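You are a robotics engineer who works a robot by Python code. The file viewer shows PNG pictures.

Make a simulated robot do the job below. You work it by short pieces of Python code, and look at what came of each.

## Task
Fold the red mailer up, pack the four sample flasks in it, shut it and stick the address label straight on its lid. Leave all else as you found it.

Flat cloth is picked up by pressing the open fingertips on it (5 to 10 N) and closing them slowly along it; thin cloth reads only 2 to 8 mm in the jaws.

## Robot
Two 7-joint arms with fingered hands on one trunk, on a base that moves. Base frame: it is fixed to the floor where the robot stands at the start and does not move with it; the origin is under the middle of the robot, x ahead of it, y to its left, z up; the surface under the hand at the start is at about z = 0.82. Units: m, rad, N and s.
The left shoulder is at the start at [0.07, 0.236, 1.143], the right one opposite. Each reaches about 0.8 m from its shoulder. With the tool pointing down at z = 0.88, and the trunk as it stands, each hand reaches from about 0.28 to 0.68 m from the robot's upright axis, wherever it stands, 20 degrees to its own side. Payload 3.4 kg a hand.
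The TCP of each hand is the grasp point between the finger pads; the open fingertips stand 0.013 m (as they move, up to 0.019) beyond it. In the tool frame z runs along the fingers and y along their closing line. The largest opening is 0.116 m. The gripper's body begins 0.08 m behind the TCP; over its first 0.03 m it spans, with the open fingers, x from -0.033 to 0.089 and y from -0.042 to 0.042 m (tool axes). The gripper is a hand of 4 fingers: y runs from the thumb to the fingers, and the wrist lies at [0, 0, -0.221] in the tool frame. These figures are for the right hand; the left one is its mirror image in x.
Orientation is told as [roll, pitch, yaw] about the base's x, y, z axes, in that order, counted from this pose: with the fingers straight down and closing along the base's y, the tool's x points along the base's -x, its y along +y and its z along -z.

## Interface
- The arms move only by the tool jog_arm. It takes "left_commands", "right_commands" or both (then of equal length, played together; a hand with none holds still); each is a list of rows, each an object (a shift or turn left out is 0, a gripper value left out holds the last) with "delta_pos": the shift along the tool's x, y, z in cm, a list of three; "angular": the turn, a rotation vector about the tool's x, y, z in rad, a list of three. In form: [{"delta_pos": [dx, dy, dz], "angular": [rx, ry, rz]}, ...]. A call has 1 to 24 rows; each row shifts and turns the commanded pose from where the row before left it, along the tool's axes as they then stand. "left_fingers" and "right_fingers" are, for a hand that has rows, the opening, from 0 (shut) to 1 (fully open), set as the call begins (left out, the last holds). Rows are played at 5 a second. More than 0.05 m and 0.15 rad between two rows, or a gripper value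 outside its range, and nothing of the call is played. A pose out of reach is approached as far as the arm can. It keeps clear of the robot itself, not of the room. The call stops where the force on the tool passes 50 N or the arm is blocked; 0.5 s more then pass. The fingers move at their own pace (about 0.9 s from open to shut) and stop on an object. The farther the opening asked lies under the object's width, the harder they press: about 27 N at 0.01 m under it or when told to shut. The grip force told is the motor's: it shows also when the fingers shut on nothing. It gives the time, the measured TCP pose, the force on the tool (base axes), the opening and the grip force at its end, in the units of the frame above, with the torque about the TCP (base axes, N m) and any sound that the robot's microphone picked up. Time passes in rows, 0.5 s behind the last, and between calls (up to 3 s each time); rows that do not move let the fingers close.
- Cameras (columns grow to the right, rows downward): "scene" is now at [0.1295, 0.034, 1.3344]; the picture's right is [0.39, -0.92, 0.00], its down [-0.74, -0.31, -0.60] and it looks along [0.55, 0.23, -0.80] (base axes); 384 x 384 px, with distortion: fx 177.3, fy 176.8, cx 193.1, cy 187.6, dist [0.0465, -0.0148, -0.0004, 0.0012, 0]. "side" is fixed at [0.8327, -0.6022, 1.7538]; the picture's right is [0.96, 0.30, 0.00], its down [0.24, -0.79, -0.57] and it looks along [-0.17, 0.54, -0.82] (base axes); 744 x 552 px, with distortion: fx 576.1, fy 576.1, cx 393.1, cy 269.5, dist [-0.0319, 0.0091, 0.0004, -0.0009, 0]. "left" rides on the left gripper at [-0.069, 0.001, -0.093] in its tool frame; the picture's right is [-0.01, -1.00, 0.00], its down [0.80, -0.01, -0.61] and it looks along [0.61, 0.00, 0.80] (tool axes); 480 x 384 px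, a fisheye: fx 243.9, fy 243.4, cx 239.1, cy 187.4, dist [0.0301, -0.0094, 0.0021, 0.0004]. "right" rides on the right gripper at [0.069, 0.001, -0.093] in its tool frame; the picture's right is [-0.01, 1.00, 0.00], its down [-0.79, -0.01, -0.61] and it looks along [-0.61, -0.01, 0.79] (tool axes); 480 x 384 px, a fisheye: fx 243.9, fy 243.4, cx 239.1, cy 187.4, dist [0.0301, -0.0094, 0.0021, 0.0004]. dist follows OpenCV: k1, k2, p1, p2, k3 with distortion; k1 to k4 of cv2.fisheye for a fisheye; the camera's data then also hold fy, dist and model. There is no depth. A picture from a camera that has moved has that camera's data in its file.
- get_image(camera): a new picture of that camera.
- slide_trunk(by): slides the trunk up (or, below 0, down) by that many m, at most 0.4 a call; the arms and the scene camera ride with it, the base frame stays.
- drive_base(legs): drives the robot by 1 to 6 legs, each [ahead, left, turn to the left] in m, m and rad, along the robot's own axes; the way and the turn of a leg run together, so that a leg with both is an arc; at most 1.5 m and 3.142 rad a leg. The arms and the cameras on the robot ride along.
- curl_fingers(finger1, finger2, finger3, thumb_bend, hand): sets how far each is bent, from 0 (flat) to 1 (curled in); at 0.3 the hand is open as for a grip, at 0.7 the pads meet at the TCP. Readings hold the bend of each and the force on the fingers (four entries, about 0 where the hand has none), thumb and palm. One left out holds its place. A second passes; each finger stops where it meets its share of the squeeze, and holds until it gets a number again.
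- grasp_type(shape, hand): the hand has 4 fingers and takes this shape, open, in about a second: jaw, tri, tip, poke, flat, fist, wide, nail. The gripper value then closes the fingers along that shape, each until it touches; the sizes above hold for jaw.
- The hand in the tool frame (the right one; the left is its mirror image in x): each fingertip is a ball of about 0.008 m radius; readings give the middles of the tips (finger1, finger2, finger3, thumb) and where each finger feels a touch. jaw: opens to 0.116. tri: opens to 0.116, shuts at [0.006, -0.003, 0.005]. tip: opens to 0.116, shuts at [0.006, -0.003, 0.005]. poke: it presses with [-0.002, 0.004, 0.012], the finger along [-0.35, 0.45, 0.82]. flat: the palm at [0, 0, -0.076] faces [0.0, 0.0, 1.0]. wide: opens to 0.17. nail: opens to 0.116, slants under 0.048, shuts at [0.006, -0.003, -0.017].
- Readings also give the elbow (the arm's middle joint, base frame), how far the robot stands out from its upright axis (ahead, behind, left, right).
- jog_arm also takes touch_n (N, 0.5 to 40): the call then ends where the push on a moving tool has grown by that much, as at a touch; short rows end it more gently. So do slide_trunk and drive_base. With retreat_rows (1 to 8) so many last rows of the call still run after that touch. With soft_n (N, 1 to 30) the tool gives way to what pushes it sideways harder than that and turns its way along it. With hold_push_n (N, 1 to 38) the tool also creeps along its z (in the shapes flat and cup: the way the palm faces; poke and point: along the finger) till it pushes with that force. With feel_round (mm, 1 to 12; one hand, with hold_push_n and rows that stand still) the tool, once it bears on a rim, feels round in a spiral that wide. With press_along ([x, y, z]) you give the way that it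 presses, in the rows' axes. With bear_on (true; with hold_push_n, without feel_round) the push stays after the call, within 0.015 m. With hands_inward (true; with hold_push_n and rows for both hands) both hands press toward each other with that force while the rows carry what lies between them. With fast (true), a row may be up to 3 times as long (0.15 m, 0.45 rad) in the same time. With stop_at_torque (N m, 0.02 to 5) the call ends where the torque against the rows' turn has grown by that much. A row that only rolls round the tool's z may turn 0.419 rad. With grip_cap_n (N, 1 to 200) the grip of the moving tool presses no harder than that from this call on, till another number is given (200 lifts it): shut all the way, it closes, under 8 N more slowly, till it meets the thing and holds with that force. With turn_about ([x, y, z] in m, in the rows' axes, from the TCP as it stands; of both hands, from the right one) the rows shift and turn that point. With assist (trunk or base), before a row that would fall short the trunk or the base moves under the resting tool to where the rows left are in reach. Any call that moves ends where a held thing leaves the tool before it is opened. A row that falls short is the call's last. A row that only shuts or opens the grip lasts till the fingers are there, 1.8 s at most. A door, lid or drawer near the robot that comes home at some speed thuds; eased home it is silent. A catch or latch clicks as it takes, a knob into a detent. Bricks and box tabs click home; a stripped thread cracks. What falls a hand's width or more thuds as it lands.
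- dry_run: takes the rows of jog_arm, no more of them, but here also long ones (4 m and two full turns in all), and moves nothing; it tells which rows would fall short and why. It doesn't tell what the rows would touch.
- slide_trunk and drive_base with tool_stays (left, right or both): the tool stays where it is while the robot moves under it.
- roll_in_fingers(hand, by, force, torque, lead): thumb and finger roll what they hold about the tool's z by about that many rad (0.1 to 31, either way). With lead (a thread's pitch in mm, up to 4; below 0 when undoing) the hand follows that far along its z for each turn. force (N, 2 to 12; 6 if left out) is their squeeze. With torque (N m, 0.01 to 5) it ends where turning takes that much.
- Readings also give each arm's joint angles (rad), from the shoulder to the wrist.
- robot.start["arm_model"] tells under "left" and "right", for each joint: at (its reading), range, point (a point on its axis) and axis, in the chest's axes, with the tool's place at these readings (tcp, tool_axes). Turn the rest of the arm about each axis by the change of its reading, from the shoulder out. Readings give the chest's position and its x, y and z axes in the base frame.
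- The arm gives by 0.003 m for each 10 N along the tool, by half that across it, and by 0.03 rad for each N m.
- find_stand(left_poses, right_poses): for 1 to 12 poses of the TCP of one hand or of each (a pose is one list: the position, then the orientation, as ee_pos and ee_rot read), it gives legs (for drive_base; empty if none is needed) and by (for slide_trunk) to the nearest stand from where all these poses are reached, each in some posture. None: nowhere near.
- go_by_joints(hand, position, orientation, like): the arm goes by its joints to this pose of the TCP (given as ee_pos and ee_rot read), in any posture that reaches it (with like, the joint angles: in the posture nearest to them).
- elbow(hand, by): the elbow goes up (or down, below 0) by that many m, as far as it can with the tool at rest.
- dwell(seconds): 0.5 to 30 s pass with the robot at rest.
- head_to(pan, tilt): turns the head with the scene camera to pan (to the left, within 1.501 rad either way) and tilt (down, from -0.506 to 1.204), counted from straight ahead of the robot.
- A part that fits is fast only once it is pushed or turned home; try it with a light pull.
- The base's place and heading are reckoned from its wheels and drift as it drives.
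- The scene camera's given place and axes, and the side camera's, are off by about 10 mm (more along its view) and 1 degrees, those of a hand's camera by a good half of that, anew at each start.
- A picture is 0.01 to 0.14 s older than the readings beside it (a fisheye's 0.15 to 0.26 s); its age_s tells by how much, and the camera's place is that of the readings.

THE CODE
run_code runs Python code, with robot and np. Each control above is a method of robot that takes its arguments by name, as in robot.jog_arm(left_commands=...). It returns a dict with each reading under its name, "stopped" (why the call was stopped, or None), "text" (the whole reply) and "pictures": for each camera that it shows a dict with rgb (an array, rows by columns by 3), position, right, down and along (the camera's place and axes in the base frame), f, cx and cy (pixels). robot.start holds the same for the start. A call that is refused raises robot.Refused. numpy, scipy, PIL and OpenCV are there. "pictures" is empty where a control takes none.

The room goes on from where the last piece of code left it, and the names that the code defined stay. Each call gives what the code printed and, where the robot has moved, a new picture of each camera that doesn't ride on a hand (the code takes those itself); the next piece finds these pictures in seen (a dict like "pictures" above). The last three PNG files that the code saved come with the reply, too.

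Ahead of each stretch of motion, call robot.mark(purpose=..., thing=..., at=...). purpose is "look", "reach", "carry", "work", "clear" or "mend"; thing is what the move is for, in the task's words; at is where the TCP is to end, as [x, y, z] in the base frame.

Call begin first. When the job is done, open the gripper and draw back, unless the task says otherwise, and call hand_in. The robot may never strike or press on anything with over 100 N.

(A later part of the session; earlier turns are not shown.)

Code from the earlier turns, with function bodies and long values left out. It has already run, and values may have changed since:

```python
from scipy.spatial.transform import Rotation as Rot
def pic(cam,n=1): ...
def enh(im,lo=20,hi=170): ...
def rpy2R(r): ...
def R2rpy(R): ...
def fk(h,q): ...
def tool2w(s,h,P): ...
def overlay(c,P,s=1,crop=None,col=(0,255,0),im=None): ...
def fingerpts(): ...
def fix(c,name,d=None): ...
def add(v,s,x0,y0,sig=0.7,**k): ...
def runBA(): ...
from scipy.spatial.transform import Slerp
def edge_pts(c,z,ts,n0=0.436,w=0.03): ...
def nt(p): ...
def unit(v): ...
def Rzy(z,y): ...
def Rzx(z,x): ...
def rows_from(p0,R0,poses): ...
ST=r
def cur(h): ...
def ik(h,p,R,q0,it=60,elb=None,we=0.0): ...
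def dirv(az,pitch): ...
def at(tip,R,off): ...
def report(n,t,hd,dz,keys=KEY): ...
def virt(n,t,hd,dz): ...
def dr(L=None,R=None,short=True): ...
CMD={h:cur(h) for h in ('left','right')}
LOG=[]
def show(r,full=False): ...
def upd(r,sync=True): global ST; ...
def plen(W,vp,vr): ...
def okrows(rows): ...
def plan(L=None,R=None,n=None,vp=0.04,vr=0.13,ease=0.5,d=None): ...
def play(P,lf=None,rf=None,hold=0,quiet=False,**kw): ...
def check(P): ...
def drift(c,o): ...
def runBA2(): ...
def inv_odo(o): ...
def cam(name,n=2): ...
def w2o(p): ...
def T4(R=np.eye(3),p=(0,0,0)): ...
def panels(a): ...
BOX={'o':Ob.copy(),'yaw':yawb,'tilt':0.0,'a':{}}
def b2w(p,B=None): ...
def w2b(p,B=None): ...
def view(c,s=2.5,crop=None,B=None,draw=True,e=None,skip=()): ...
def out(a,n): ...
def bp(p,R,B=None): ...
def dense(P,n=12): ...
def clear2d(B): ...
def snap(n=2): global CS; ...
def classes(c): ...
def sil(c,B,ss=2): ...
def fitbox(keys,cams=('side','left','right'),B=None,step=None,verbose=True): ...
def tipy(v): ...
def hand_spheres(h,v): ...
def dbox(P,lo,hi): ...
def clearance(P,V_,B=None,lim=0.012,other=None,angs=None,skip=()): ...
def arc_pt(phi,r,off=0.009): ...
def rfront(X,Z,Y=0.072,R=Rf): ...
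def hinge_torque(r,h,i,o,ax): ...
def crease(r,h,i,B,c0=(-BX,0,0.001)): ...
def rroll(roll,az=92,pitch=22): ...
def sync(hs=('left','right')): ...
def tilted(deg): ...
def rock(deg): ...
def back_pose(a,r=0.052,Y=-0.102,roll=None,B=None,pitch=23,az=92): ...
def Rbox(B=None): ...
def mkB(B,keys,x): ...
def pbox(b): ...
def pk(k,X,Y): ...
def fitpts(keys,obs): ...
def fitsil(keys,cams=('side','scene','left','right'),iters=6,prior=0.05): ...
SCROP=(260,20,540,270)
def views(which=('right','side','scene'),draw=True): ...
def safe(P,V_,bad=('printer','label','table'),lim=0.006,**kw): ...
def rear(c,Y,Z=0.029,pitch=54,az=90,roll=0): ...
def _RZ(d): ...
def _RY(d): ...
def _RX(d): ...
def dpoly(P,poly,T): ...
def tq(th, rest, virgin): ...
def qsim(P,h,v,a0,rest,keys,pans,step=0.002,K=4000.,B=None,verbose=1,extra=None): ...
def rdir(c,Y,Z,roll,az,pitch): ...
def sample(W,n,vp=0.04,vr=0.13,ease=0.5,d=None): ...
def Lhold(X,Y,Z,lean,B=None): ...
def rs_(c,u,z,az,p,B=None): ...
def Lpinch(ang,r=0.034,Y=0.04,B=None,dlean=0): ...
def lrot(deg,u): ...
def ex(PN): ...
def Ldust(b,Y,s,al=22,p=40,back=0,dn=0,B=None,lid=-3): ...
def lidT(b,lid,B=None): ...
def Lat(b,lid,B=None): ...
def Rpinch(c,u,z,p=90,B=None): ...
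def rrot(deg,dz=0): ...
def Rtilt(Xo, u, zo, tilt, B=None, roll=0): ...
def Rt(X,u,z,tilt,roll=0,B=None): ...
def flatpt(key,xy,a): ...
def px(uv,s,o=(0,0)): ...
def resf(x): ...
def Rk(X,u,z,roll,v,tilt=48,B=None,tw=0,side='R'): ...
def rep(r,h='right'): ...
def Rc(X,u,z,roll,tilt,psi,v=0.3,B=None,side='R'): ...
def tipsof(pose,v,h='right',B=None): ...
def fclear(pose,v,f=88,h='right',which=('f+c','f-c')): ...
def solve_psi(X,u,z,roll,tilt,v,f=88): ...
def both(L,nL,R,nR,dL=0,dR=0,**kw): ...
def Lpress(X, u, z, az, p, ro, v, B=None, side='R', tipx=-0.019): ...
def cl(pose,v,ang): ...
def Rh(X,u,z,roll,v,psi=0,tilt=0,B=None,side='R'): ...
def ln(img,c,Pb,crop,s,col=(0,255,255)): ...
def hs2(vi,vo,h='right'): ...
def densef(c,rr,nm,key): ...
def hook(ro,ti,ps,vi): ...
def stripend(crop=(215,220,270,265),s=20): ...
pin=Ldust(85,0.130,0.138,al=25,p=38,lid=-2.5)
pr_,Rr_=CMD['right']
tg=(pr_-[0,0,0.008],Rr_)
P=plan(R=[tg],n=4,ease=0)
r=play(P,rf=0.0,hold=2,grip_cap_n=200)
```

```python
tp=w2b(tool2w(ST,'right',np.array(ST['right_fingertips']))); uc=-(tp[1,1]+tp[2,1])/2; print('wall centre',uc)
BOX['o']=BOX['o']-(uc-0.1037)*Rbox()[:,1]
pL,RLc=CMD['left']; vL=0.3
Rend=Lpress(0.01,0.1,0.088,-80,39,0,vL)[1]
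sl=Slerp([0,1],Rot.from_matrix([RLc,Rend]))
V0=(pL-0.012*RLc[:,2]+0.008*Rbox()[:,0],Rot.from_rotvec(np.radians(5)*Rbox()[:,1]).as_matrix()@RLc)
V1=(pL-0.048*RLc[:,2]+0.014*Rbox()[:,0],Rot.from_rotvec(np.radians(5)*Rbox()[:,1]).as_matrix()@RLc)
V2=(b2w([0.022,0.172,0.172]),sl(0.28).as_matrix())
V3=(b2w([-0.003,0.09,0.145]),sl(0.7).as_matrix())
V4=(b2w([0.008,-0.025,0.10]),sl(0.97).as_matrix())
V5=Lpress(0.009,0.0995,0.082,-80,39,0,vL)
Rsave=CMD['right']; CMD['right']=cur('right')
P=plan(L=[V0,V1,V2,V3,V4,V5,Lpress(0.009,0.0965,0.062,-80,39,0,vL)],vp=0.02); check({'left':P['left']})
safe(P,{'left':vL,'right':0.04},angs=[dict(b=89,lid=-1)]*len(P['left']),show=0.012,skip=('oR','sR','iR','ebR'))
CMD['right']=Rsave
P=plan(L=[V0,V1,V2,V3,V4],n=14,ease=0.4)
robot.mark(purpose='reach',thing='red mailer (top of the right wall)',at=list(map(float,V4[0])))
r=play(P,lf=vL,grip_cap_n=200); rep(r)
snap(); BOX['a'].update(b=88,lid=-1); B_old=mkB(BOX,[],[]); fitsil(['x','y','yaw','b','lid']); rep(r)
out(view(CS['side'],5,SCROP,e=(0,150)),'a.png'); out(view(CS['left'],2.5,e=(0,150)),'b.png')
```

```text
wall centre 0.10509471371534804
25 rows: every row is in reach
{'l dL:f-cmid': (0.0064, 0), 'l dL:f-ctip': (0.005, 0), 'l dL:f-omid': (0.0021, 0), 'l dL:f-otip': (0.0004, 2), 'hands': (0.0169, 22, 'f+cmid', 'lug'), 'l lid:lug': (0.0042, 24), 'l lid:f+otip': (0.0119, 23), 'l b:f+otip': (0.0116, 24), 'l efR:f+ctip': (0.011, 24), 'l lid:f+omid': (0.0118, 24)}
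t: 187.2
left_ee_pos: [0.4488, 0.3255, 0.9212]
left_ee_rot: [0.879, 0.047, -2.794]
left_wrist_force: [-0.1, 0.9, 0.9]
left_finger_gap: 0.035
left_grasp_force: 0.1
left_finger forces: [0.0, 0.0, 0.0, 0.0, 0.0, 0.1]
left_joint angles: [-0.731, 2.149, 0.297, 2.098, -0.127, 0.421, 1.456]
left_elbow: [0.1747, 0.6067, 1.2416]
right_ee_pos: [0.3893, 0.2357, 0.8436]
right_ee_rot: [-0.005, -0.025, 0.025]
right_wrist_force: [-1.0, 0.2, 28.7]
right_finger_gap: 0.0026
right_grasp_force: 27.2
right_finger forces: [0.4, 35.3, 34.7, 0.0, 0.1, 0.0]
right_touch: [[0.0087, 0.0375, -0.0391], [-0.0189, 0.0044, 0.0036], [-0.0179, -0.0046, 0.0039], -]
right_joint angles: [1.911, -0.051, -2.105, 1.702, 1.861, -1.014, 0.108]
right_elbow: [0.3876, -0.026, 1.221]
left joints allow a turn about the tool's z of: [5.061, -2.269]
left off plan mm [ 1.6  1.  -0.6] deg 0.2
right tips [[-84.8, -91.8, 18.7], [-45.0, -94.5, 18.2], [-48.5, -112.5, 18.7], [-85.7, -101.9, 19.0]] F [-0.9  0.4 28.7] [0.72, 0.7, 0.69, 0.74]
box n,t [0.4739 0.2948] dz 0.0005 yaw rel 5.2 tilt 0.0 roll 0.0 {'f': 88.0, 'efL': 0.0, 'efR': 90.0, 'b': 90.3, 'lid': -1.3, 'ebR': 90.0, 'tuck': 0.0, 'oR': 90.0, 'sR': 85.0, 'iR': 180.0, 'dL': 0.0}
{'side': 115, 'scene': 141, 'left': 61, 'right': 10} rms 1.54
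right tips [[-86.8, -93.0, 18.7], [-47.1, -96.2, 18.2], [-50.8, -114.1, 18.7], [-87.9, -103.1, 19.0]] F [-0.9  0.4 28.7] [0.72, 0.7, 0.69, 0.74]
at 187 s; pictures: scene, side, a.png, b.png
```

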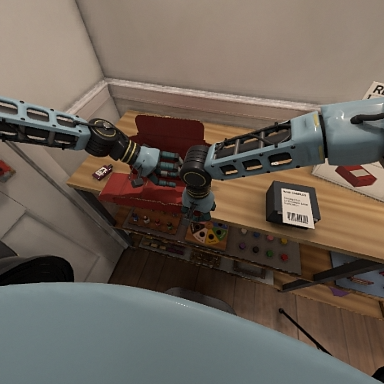

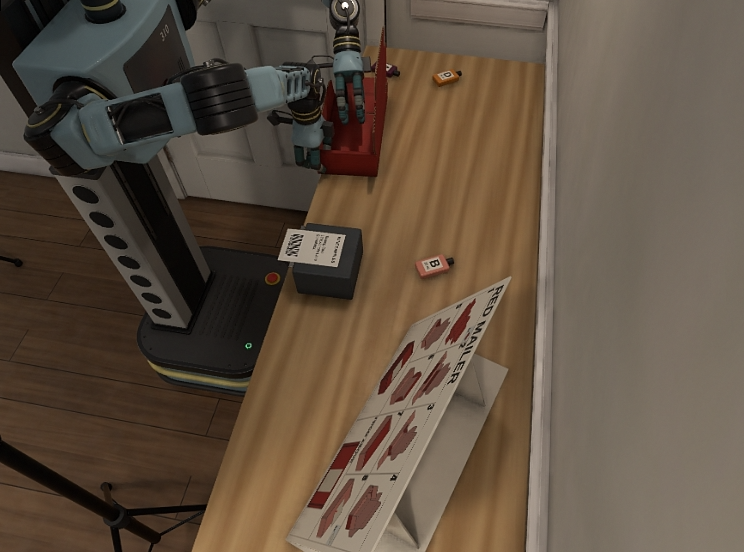

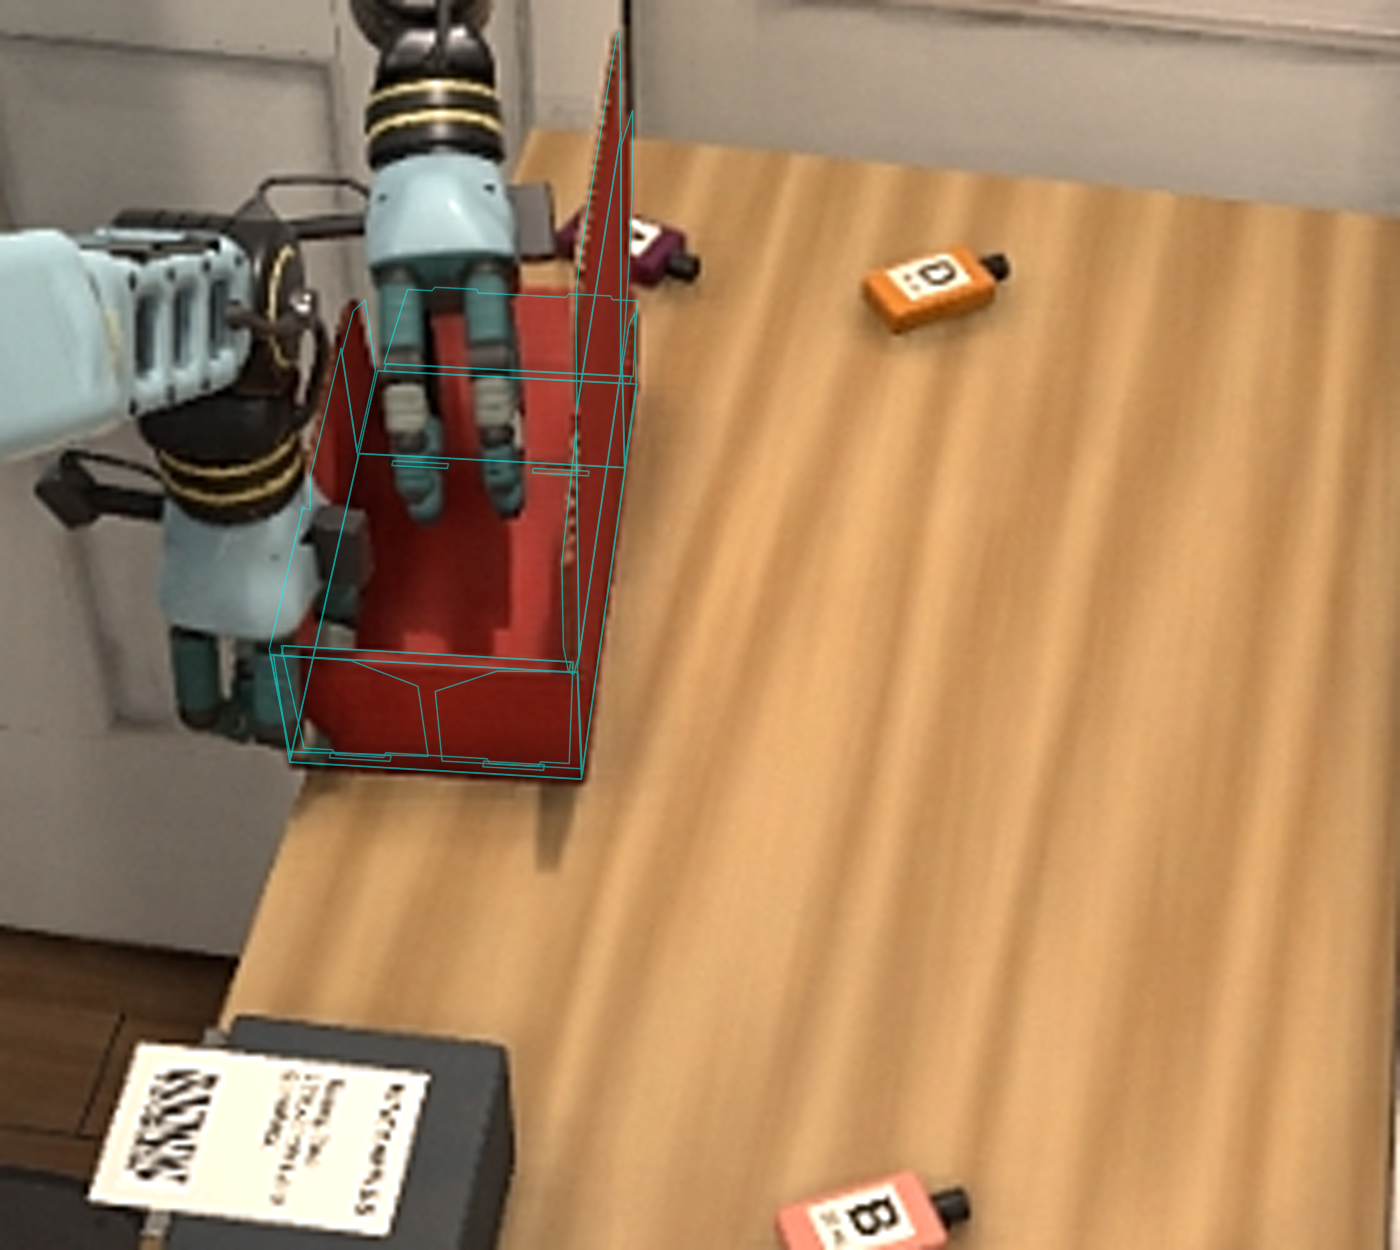

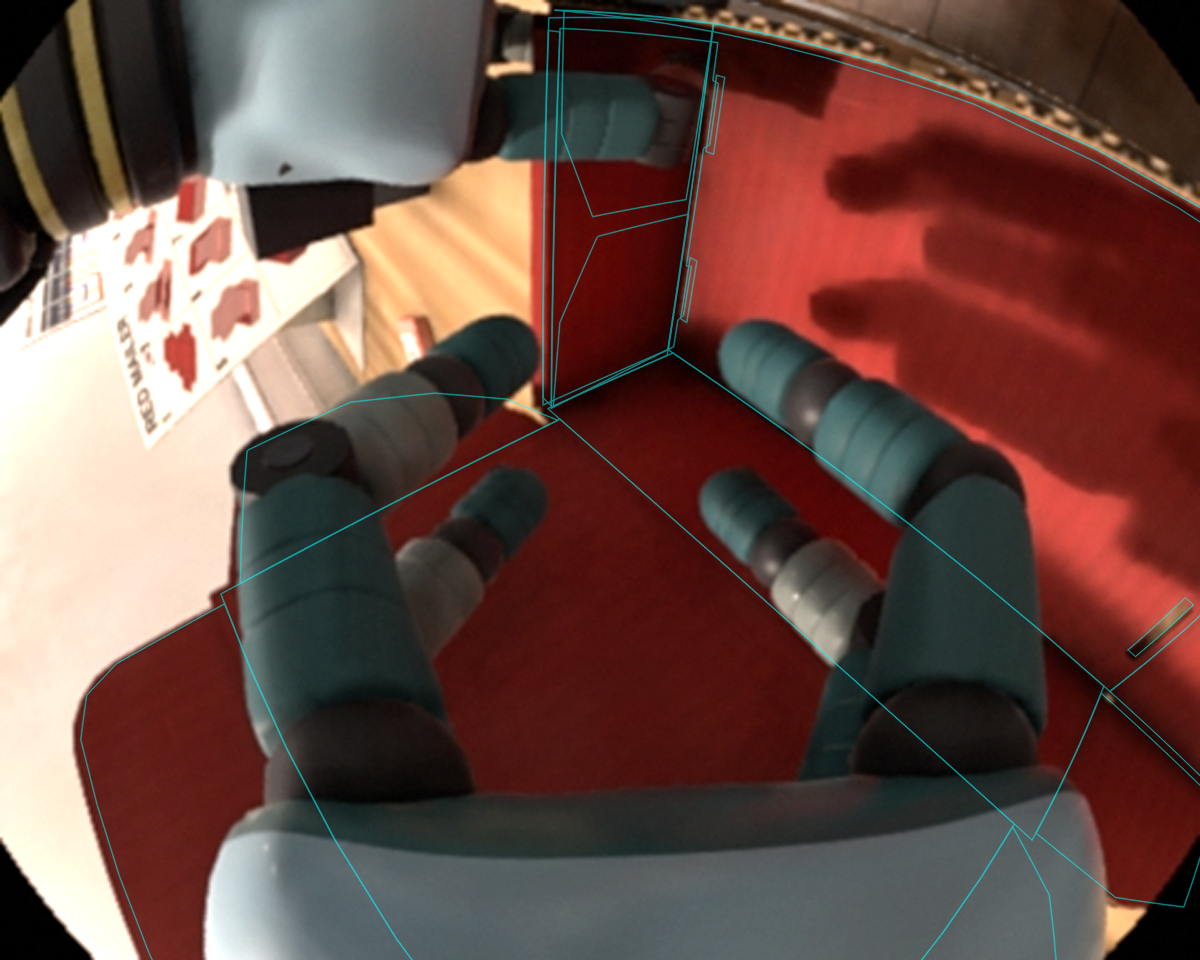

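```python
V5=Lpress(0.007,0.1025,0.080,-77,39,0,vL); Vm=Lpress(0.007,0.088,0.095,-77,39,0,vL)
P=plan(L=[Vm,V5],n=5,ease=0.5)
robot.mark(purpose='work',thing='red mailer (press the right wall home)',at=list(map(float,V5[0]-[0,0,0.015])))
r=play(P,quiet=True); rep(r,'left')
pl_,Rl_=CMD['left']; dn=(Rl_.T@np.array([0,0,-1.])); iy=Rl_.T@Rbox()[:,1]
rows=[{'delta_pos':list(map(float,dn*0.3))}]+[{'delta_pos':list(map(float,iy*0.1))}]*4+[{'delta_pos':[0,0,0]}]*3
r=upd(robot.jog_arm(left_commands=rows,hold_push_n=30,press_along=list(map(float,dn))),False); CMD['left']=cur('left')
show(r); rep(r,'left'); rep(r)
snap(4); out(view(CS['left'],10,(260,0,350,180),e=(0,130),draw=False).transpose(1,0,2)[::-1].copy(),'a.png'); out(stripend((215,240,270,285)),'b.png'); out(view(CS['right'],6,(170,110,330,350),e=(0,120),draw=False),'c.png')
```

```text
left tips [[9.8, -102.4, 77.5], [47.4, -93.8, 78.4], [39.7, -62.0, 39.7], [4.9, -71.3, 40.2]] F [ 0.2 -0.   0.1] [0.58, 0.58, 0.58, 0.58]
t: 191.1
left_ee_pos: [0.4732, 0.2816, 0.8655]
left_ee_rot: [0.917, -0.002, -2.707]
left_wrist_force: [-1.6, 2.5, 27.8]
left_mean force: [-1.89, 2.67, 22.35]
left_finger_gap: 0.0393
left_grasp_force: 0.0
left_finger forces: [27.6, 0.0, 0.1, 0.1, 0.0, 0.0]
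left_touch: [[-0.0187, 0.033, 0.0085], -, -, -]
left_joint angles: [-1.169, 2.224, 0.602, 1.991, -0.019, 0.236, 1.382]
left_elbow: [0.2233, 0.5965, 1.1898]
right_ee_pos: [0.3886, 0.2342, 0.8421]
right_ee_rot: [-0.007, -0.026, 0.024]
right_wrist_force: [2.5, -1.1, 27.2]
right_mean force: [2.26, -0.69, 27.71]
right_finger_gap: 0.0028
right_grasp_force: 26.9
right_finger forces: [0.0, 34.6, 34.7, 0.0, 0.1, 0.1]
right_touch: [-, [-0.0192, 0.0052, 0.0042], [-0.0174, -0.0055, 0.0039], -]
right_joint angles: [1.906, -0.051, -2.108, 1.696, 1.861, -1.012, 0.105]
right_elbow: [0.3886, -0.0259, 1.2213]
left joints allow a turn about the tool's z of: [4.363, -2.443]
left tips [[10.5, -104.4, 70.3], [46.0, -89.2, 60.5], [38.5, -58.5, 20.8], [3.6, -67.6, 21.7]] F [-1.3  3.  22.4] [0.5, 0.58, 0.58, 0.58]
right tips [[-87.8, -94.3, 17.2], [-48.1, -97.5, 16.7], [-51.8, -115.4, 17.3], [-88.9, -104.4, 17.4]] F [ 2.1 -1.1 27.7] [0.72, 0.69, 0.7, 0.74]
at 191 s; pictures: scene, side, a.png, b.png, c.png
```

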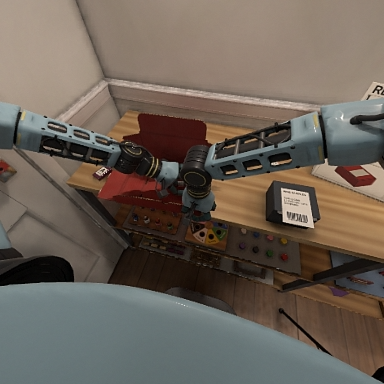

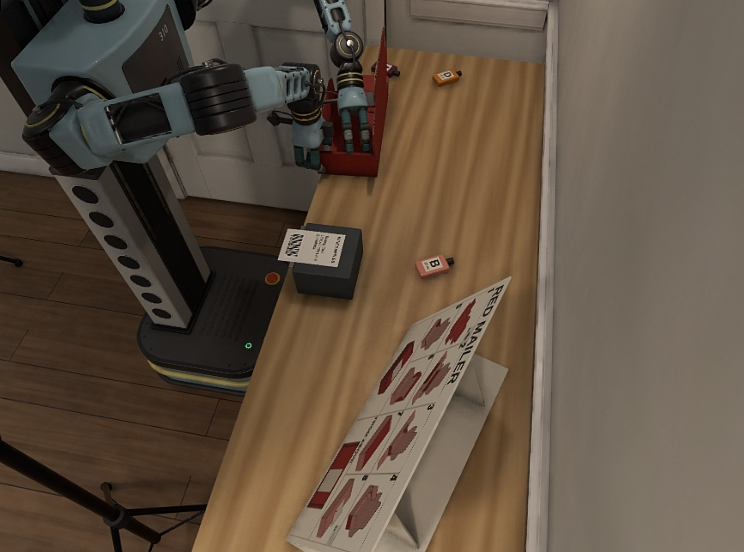

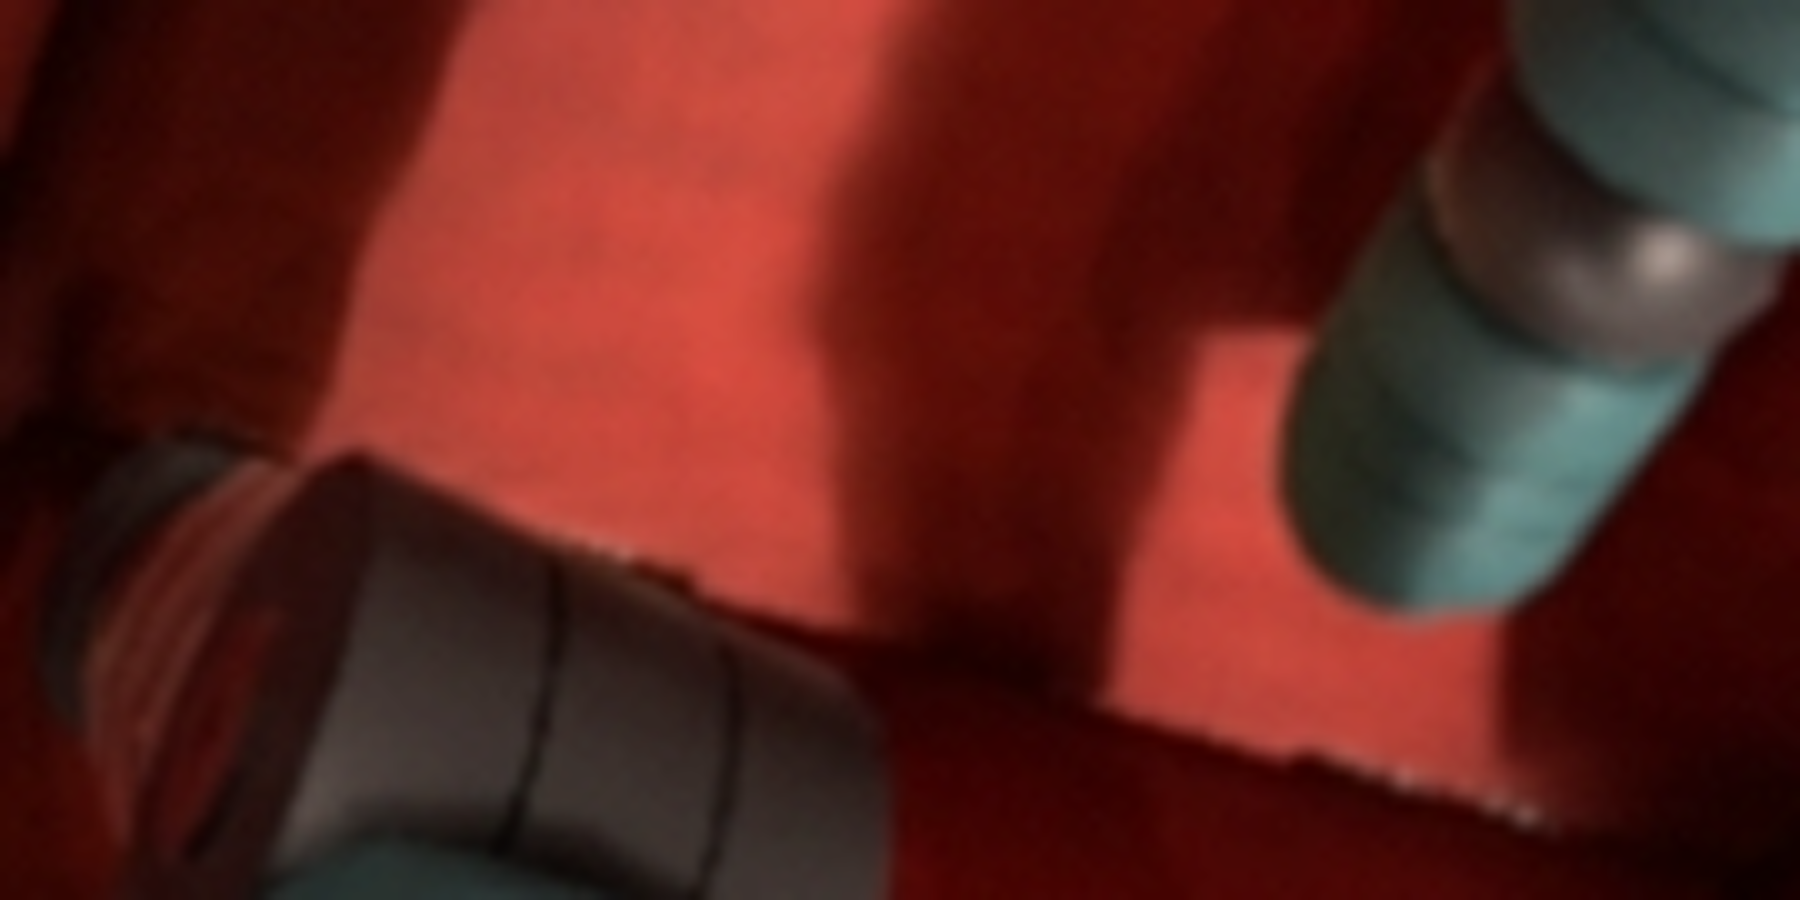

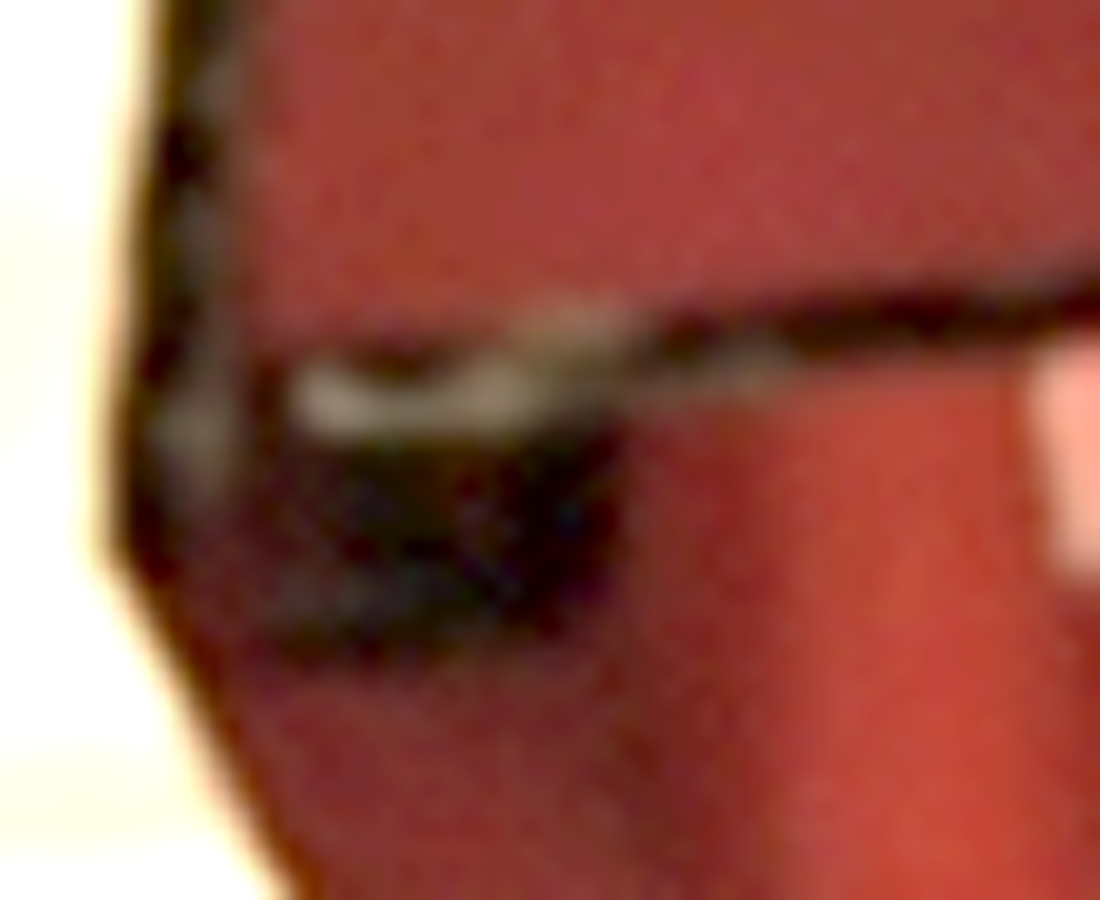

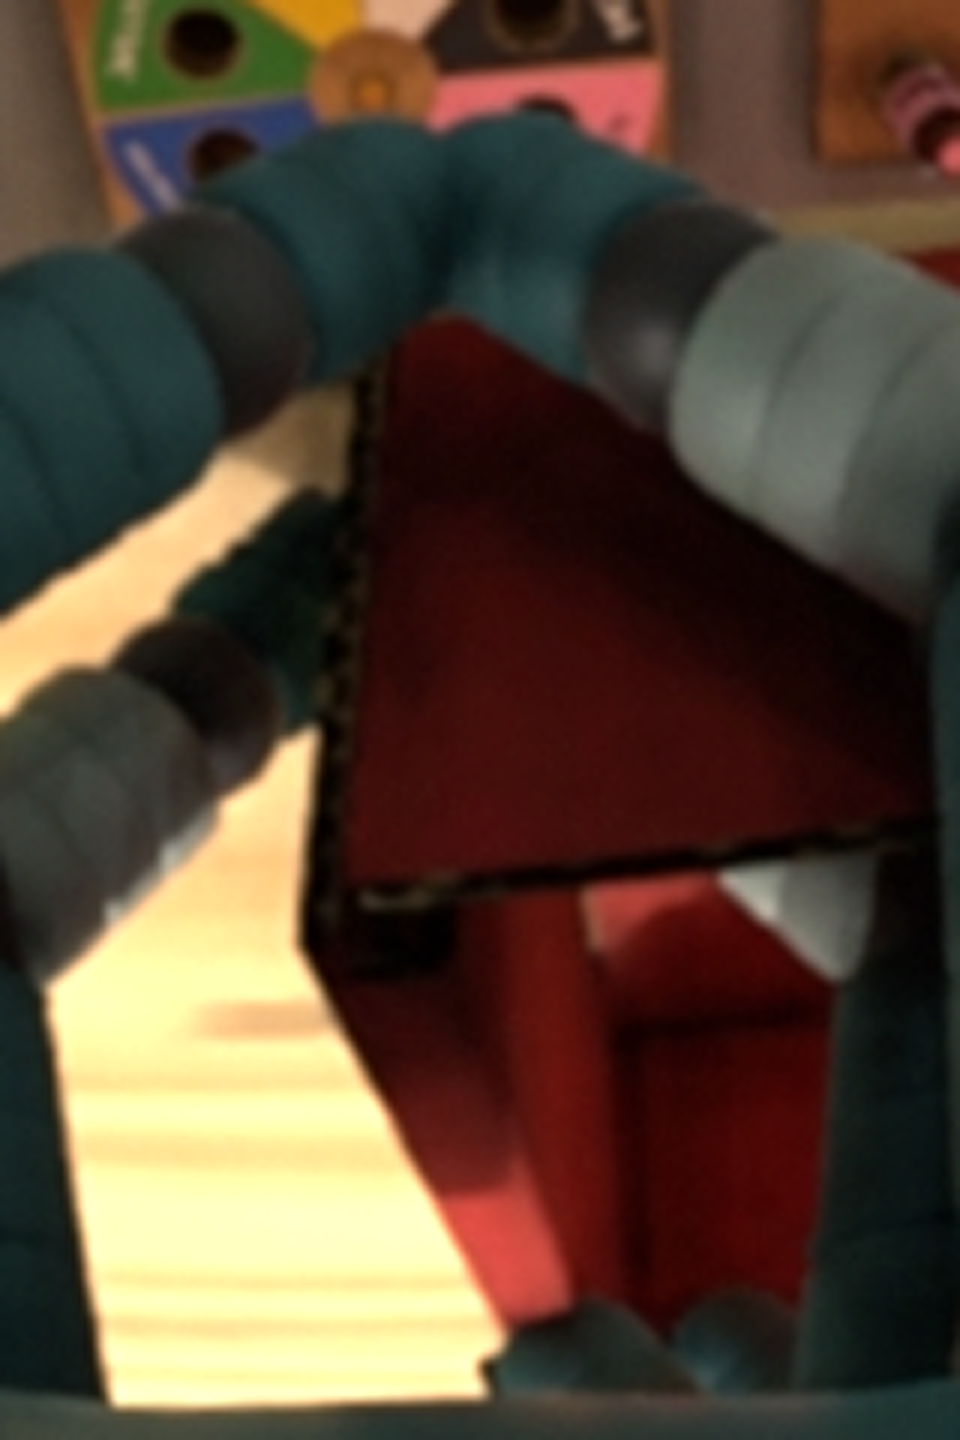

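```python
import collections,re
ks=collections.Counter(k for x in LOG for k in x); print({k:v for k,v in ks.items() if v<len(LOG)})
heads=collections.Counter(re.sub(r'[-\d.,\[\] ]+',' ',l.split(':')[0]) for x in LOG for l in x['text'].split('\n')); print({k:v for k,v in heads.items() if v<len(LOG)})
g=robot.get_image(camera='left'); print({k:v for k,v in g.items() if k!='pictures'})
out(view(cam('left',6),16,(285,110,345,180),e=(0,130),draw=False).transpose(1,0,2)[::-1].copy(),'a.png')
```

```text
{"left joints allow a turn about the tool's z of": 50, "right joints allow a turn about the tool's z of": 50, 'stopped in row 6 (left hand)': 1, 'left_touch': 62, 'stopped in row 5 (left hand)': 1, 'left_mean force': 31, 'right_mean force': 31, 'stopped in row 4 (left hand)': 1, 'right_touch': 50, 'left_still pressing with': 3, 'stopped in row 9 (right hand)': 1, 'stopped in row 6 (right hand)': 1}
{"left joints allow a turn about the tool's z of": 50, "right joints allow a turn about the tool's z of": 50, 'stopped in row (left hand)': 3, 'left_touch': 62, 'left_mean force': 31, 'right_mean force': 31, 'right_touch': 50, 'left_still pressing with': 3, 'stopped in row (right hand)': 2}
{'stopped': None, 'text': 'taken', 'taken': ''}
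at 191 s; pictures: a.png
```

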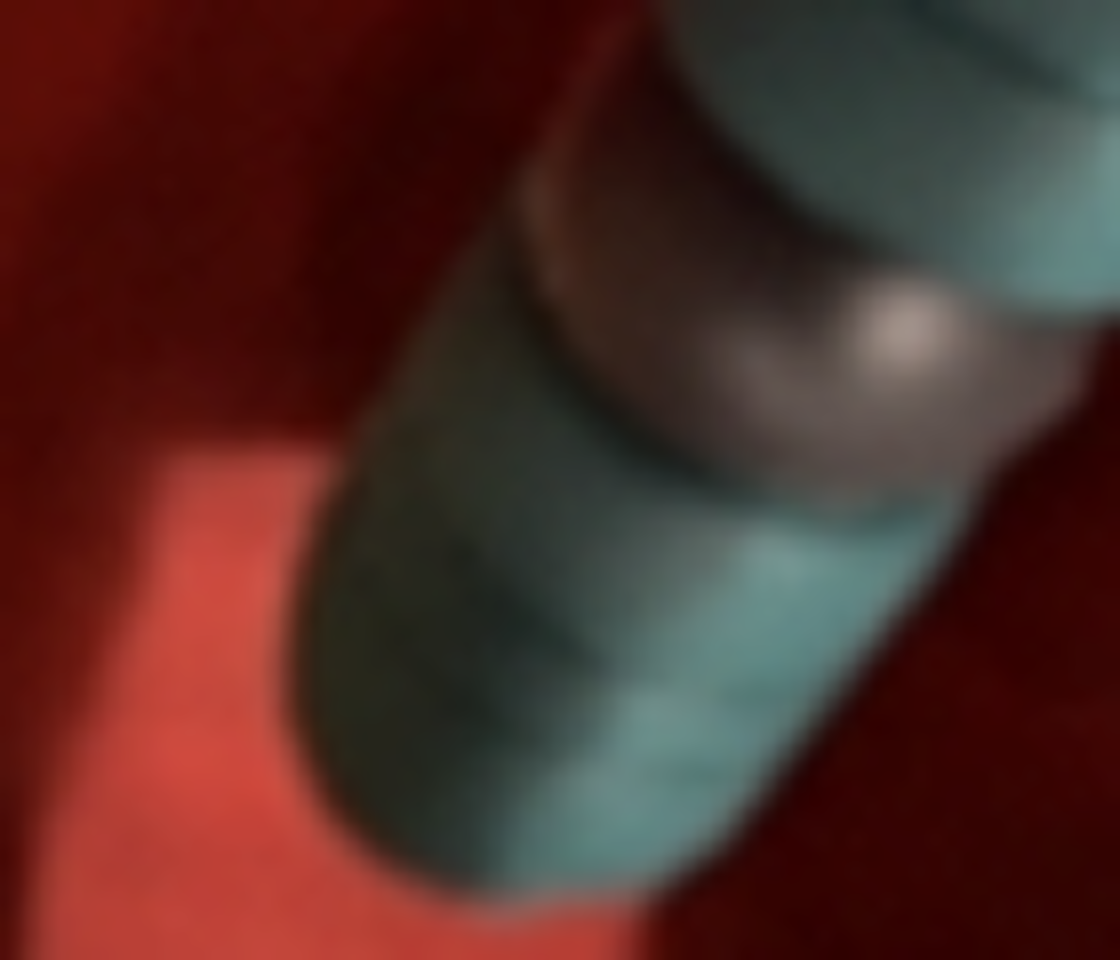

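```python
pl_,Rl_=cur('left'); dn=(Rl_.T@np.array([0,0,-1.])); iy=Rl_.T@Rbox()[:,1]
robot.mark(purpose='work',thing='red mailer (press the right wall home)',at=list(map(float,pl_-[0,0,0.003])))
rows=[{'delta_pos':list(map(float,iy*0.12))}]*2+[{'delta_pos':[0,0,0]}]*2
r=upd(robot.jog_arm(left_commands=rows,hold_push_n=36,press_along=list(map(float,dn))),False); CMD['left']=cur('left')
show(r); rep(r,'left')
snap(4); out(view(CS['left'],10,(260,0,350,180),e=(0,130),draw=False).transpose(1,0,2)[::-1].copy(),'a.png'); out(stripend((215,240,270,285)),'b.png')
```

```text
t: 192.2
left_ee_pos: [0.4723, 0.2837, 0.8656]
left_ee_rot: [0.929, -0.003, -2.707]
left_wrist_force: [-1.9, 2.5, 33.0]
left_mean force: [-1.74, 1.69, 32.7]
left_finger_gap: 0.0377
left_grasp_force: 0.1
left_finger forces: [40.5, 0.0, 0.0, 0.1, 0.0, 0.0]
left_touch: [[-0.0182, 0.0366, 0.0131], -, -, -]
left_joint angles: [-1.183, 2.208, 0.611, 1.986, -0.005, 0.246, 1.354]
left_elbow: [0.2198, 0.6009, 1.1876]
right_ee_pos: [0.3885, 0.2339, 0.842]
right_ee_rot: [-0.007, -0.026, 0.022]
right_wrist_force: [3.9, -0.2, 25.0]
right_mean force: [3.94, -0.61, 25.05]
right_finger_gap: 0.0028
right_grasp_force: 27.0
right_finger forces: [0.0, 33.8, 33.9, 0.0, 0.1, 0.0]
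right_touch: [-, [-0.019, 0.0048, 0.0042], [-0.0185, -0.0044, 0.005], -]
right_joint angles: [1.906, -0.051, -2.108, 1.696, 1.861, -1.014, 0.105]
right_elbow: [0.3886, -0.0259, 1.2213]
left joints allow a turn about the tool's z of: [4.189, -2.443]
left tips [[9.7, -101.7, 66.9], [45.5, -86.7, 60.9], [38.1, -56.6, 20.8], [3.2, -65.6, 21.7]] F [-1.3  2.  32.7] [0.52, 0.58, 0.58, 0.58]
at 192 s; pictures: scene, side, a.png, b.png
```

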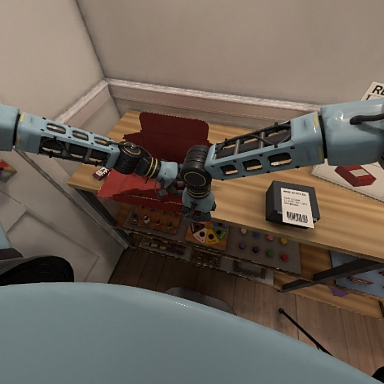

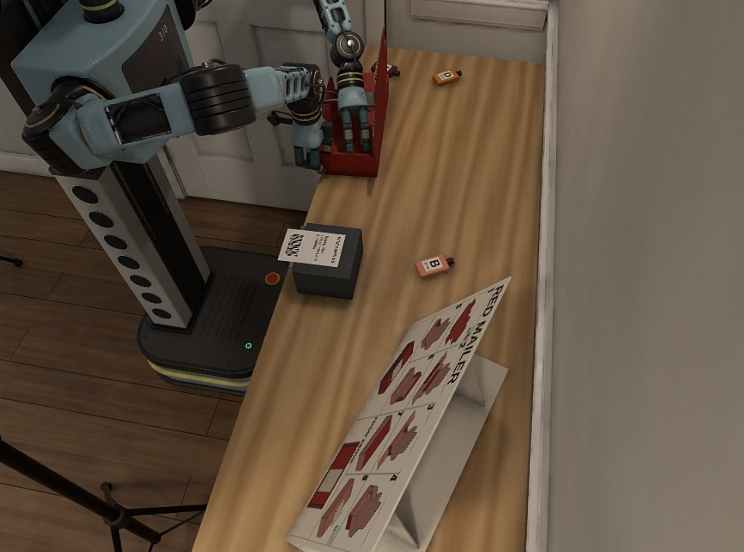

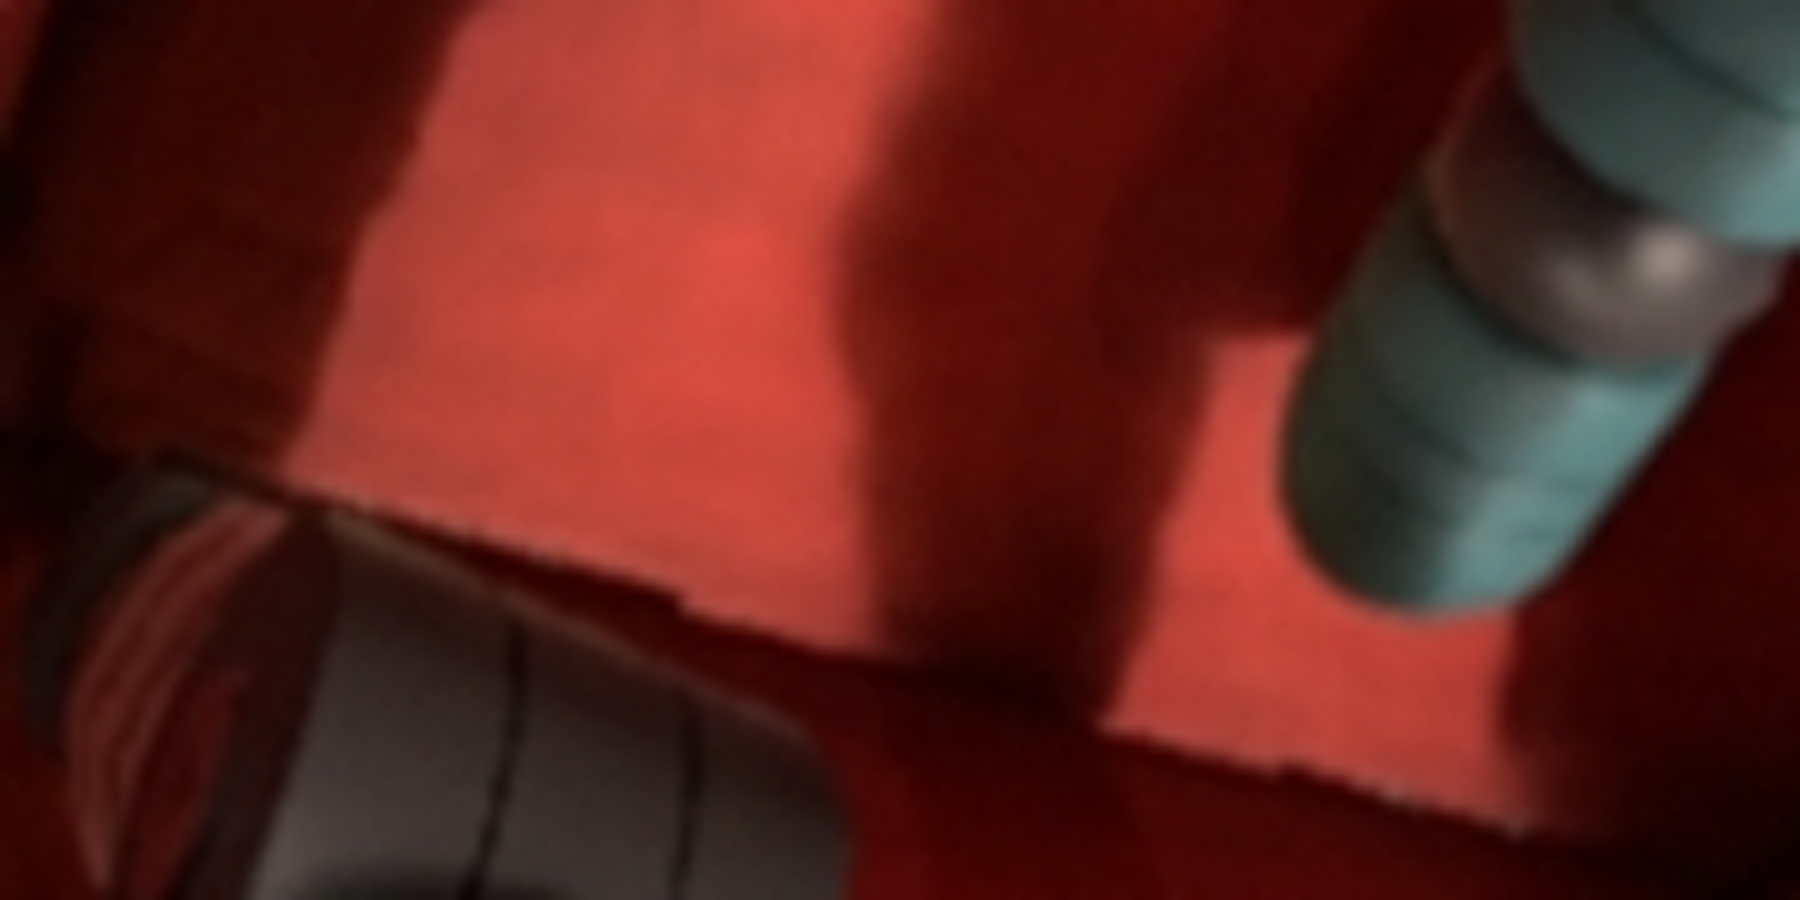

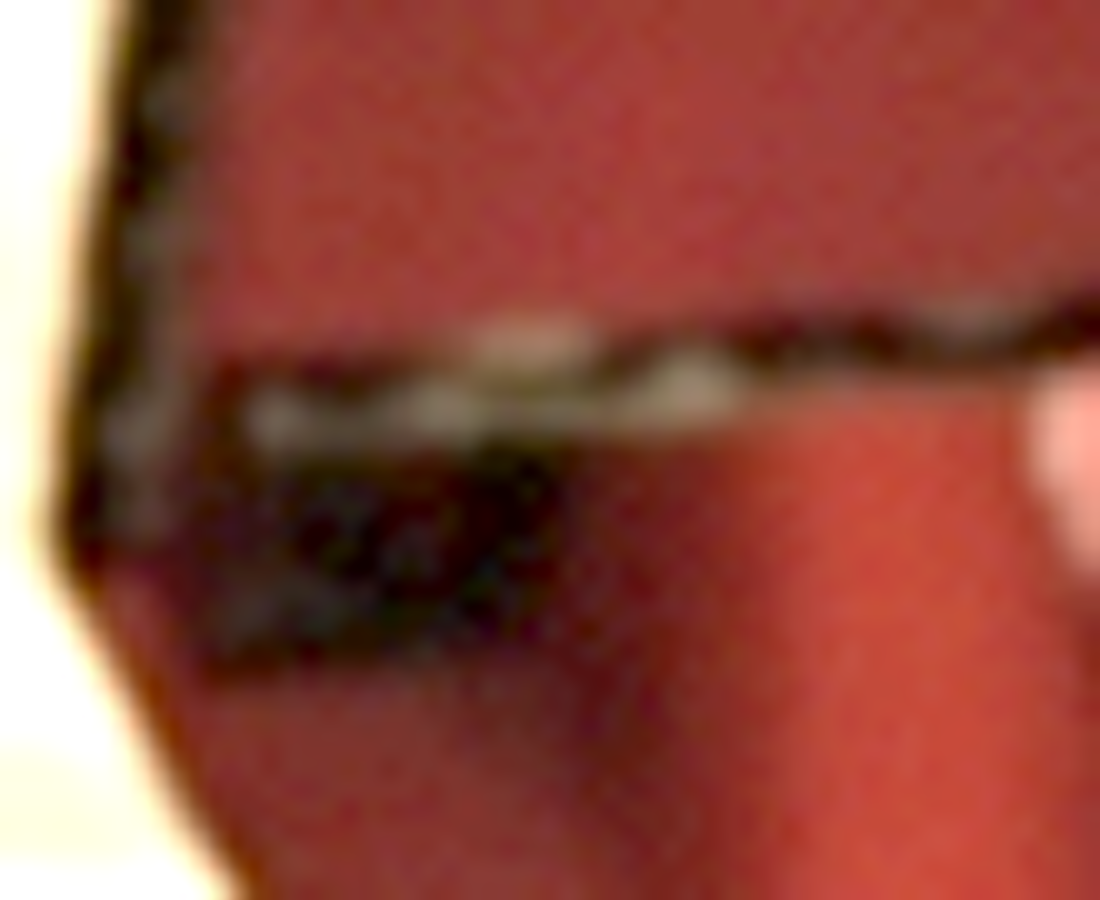

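```python
pr_,Rr_=CMD['right']; pm,_=cur('right')
tg=(pm+[0,0,0.0]-0.0005*Rbox()[:,1],Rr_)
robot.mark(purpose='work',thing='red mailer (check that the right wall holds)',at=list(map(float,tg[0])))
r=play(plan(R=[tg],n=2,ease=0),quiet=True); print(r['right_wrist_force'],r['stopped'],[l for l in r['text'].split('\n') if 'click' in l])
r=play(plan(R=[(tg[0]+[0,0,0.004],Rr_)],n=2,ease=0),rf=0.13); rep(r)
snap(4); out(view(CS['left'],10,(260,0,350,180),e=(0,130),draw=False).transpose(1,0,2)[::-1].copy(),'a.png'); out(view(CS['right'],6,(170,110,330,350),e=(0,120),draw=False),'c.png')
```

```text
[3.8, 2.2, 10.0] None []
t: 193.9
left_ee_pos: [0.4732, 0.2838, 0.866]
left_ee_rot: [0.929, -0.003, -2.71]
left_wrist_force: [-3.0, 1.7, 34.0]
left_finger_gap: 0.0377
left_grasp_force: 0.1
left_finger forces: [38.2, 0.1, 0.1, 0.0, 0.0, 0.0]
left_touch: [[-0.0186, 0.0371, 0.0129], -, -, -]
left_joint angles: [-1.148, 2.232, 0.569, 1.988, 0.122, 0.253, 1.244]
left_elbow: [0.2221, 0.5962, 1.191]
right_ee_pos: [0.3874, 0.2328, 0.8453]
right_ee_rot: [-0.011, -0.007, 0.022]
right_wrist_force: [-0.4, 0.0, -0.4]
right_finger_gap: 0.0153
right_grasp_force: 0.1
right_finger forces: [0.0, 0.1, 0.1, 0.0, 0.0, 0.0]
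right_joint angles: [1.904, -0.04, -2.096, 1.696, 1.88, -1.031, 0.089]
right_elbow: [0.3896, -0.031, 1.2168]
right joints allow a turn about the tool's z of: [3.142, -3.142]
right off plan mm [-1.2 -0.6 -0.7] deg 0.8
right tips [[-86.9, -86.0, 18.6], [-49.2, -92.3, 19.6], [-55.2, -123.8, 18.7], [-92.4, -115.8, 17.4]] F [-0.4  0.1 -0.4] [0.65, 0.64, 0.64, 0.65]
at 194 s; pictures: scene, side, a.png, c.png
```

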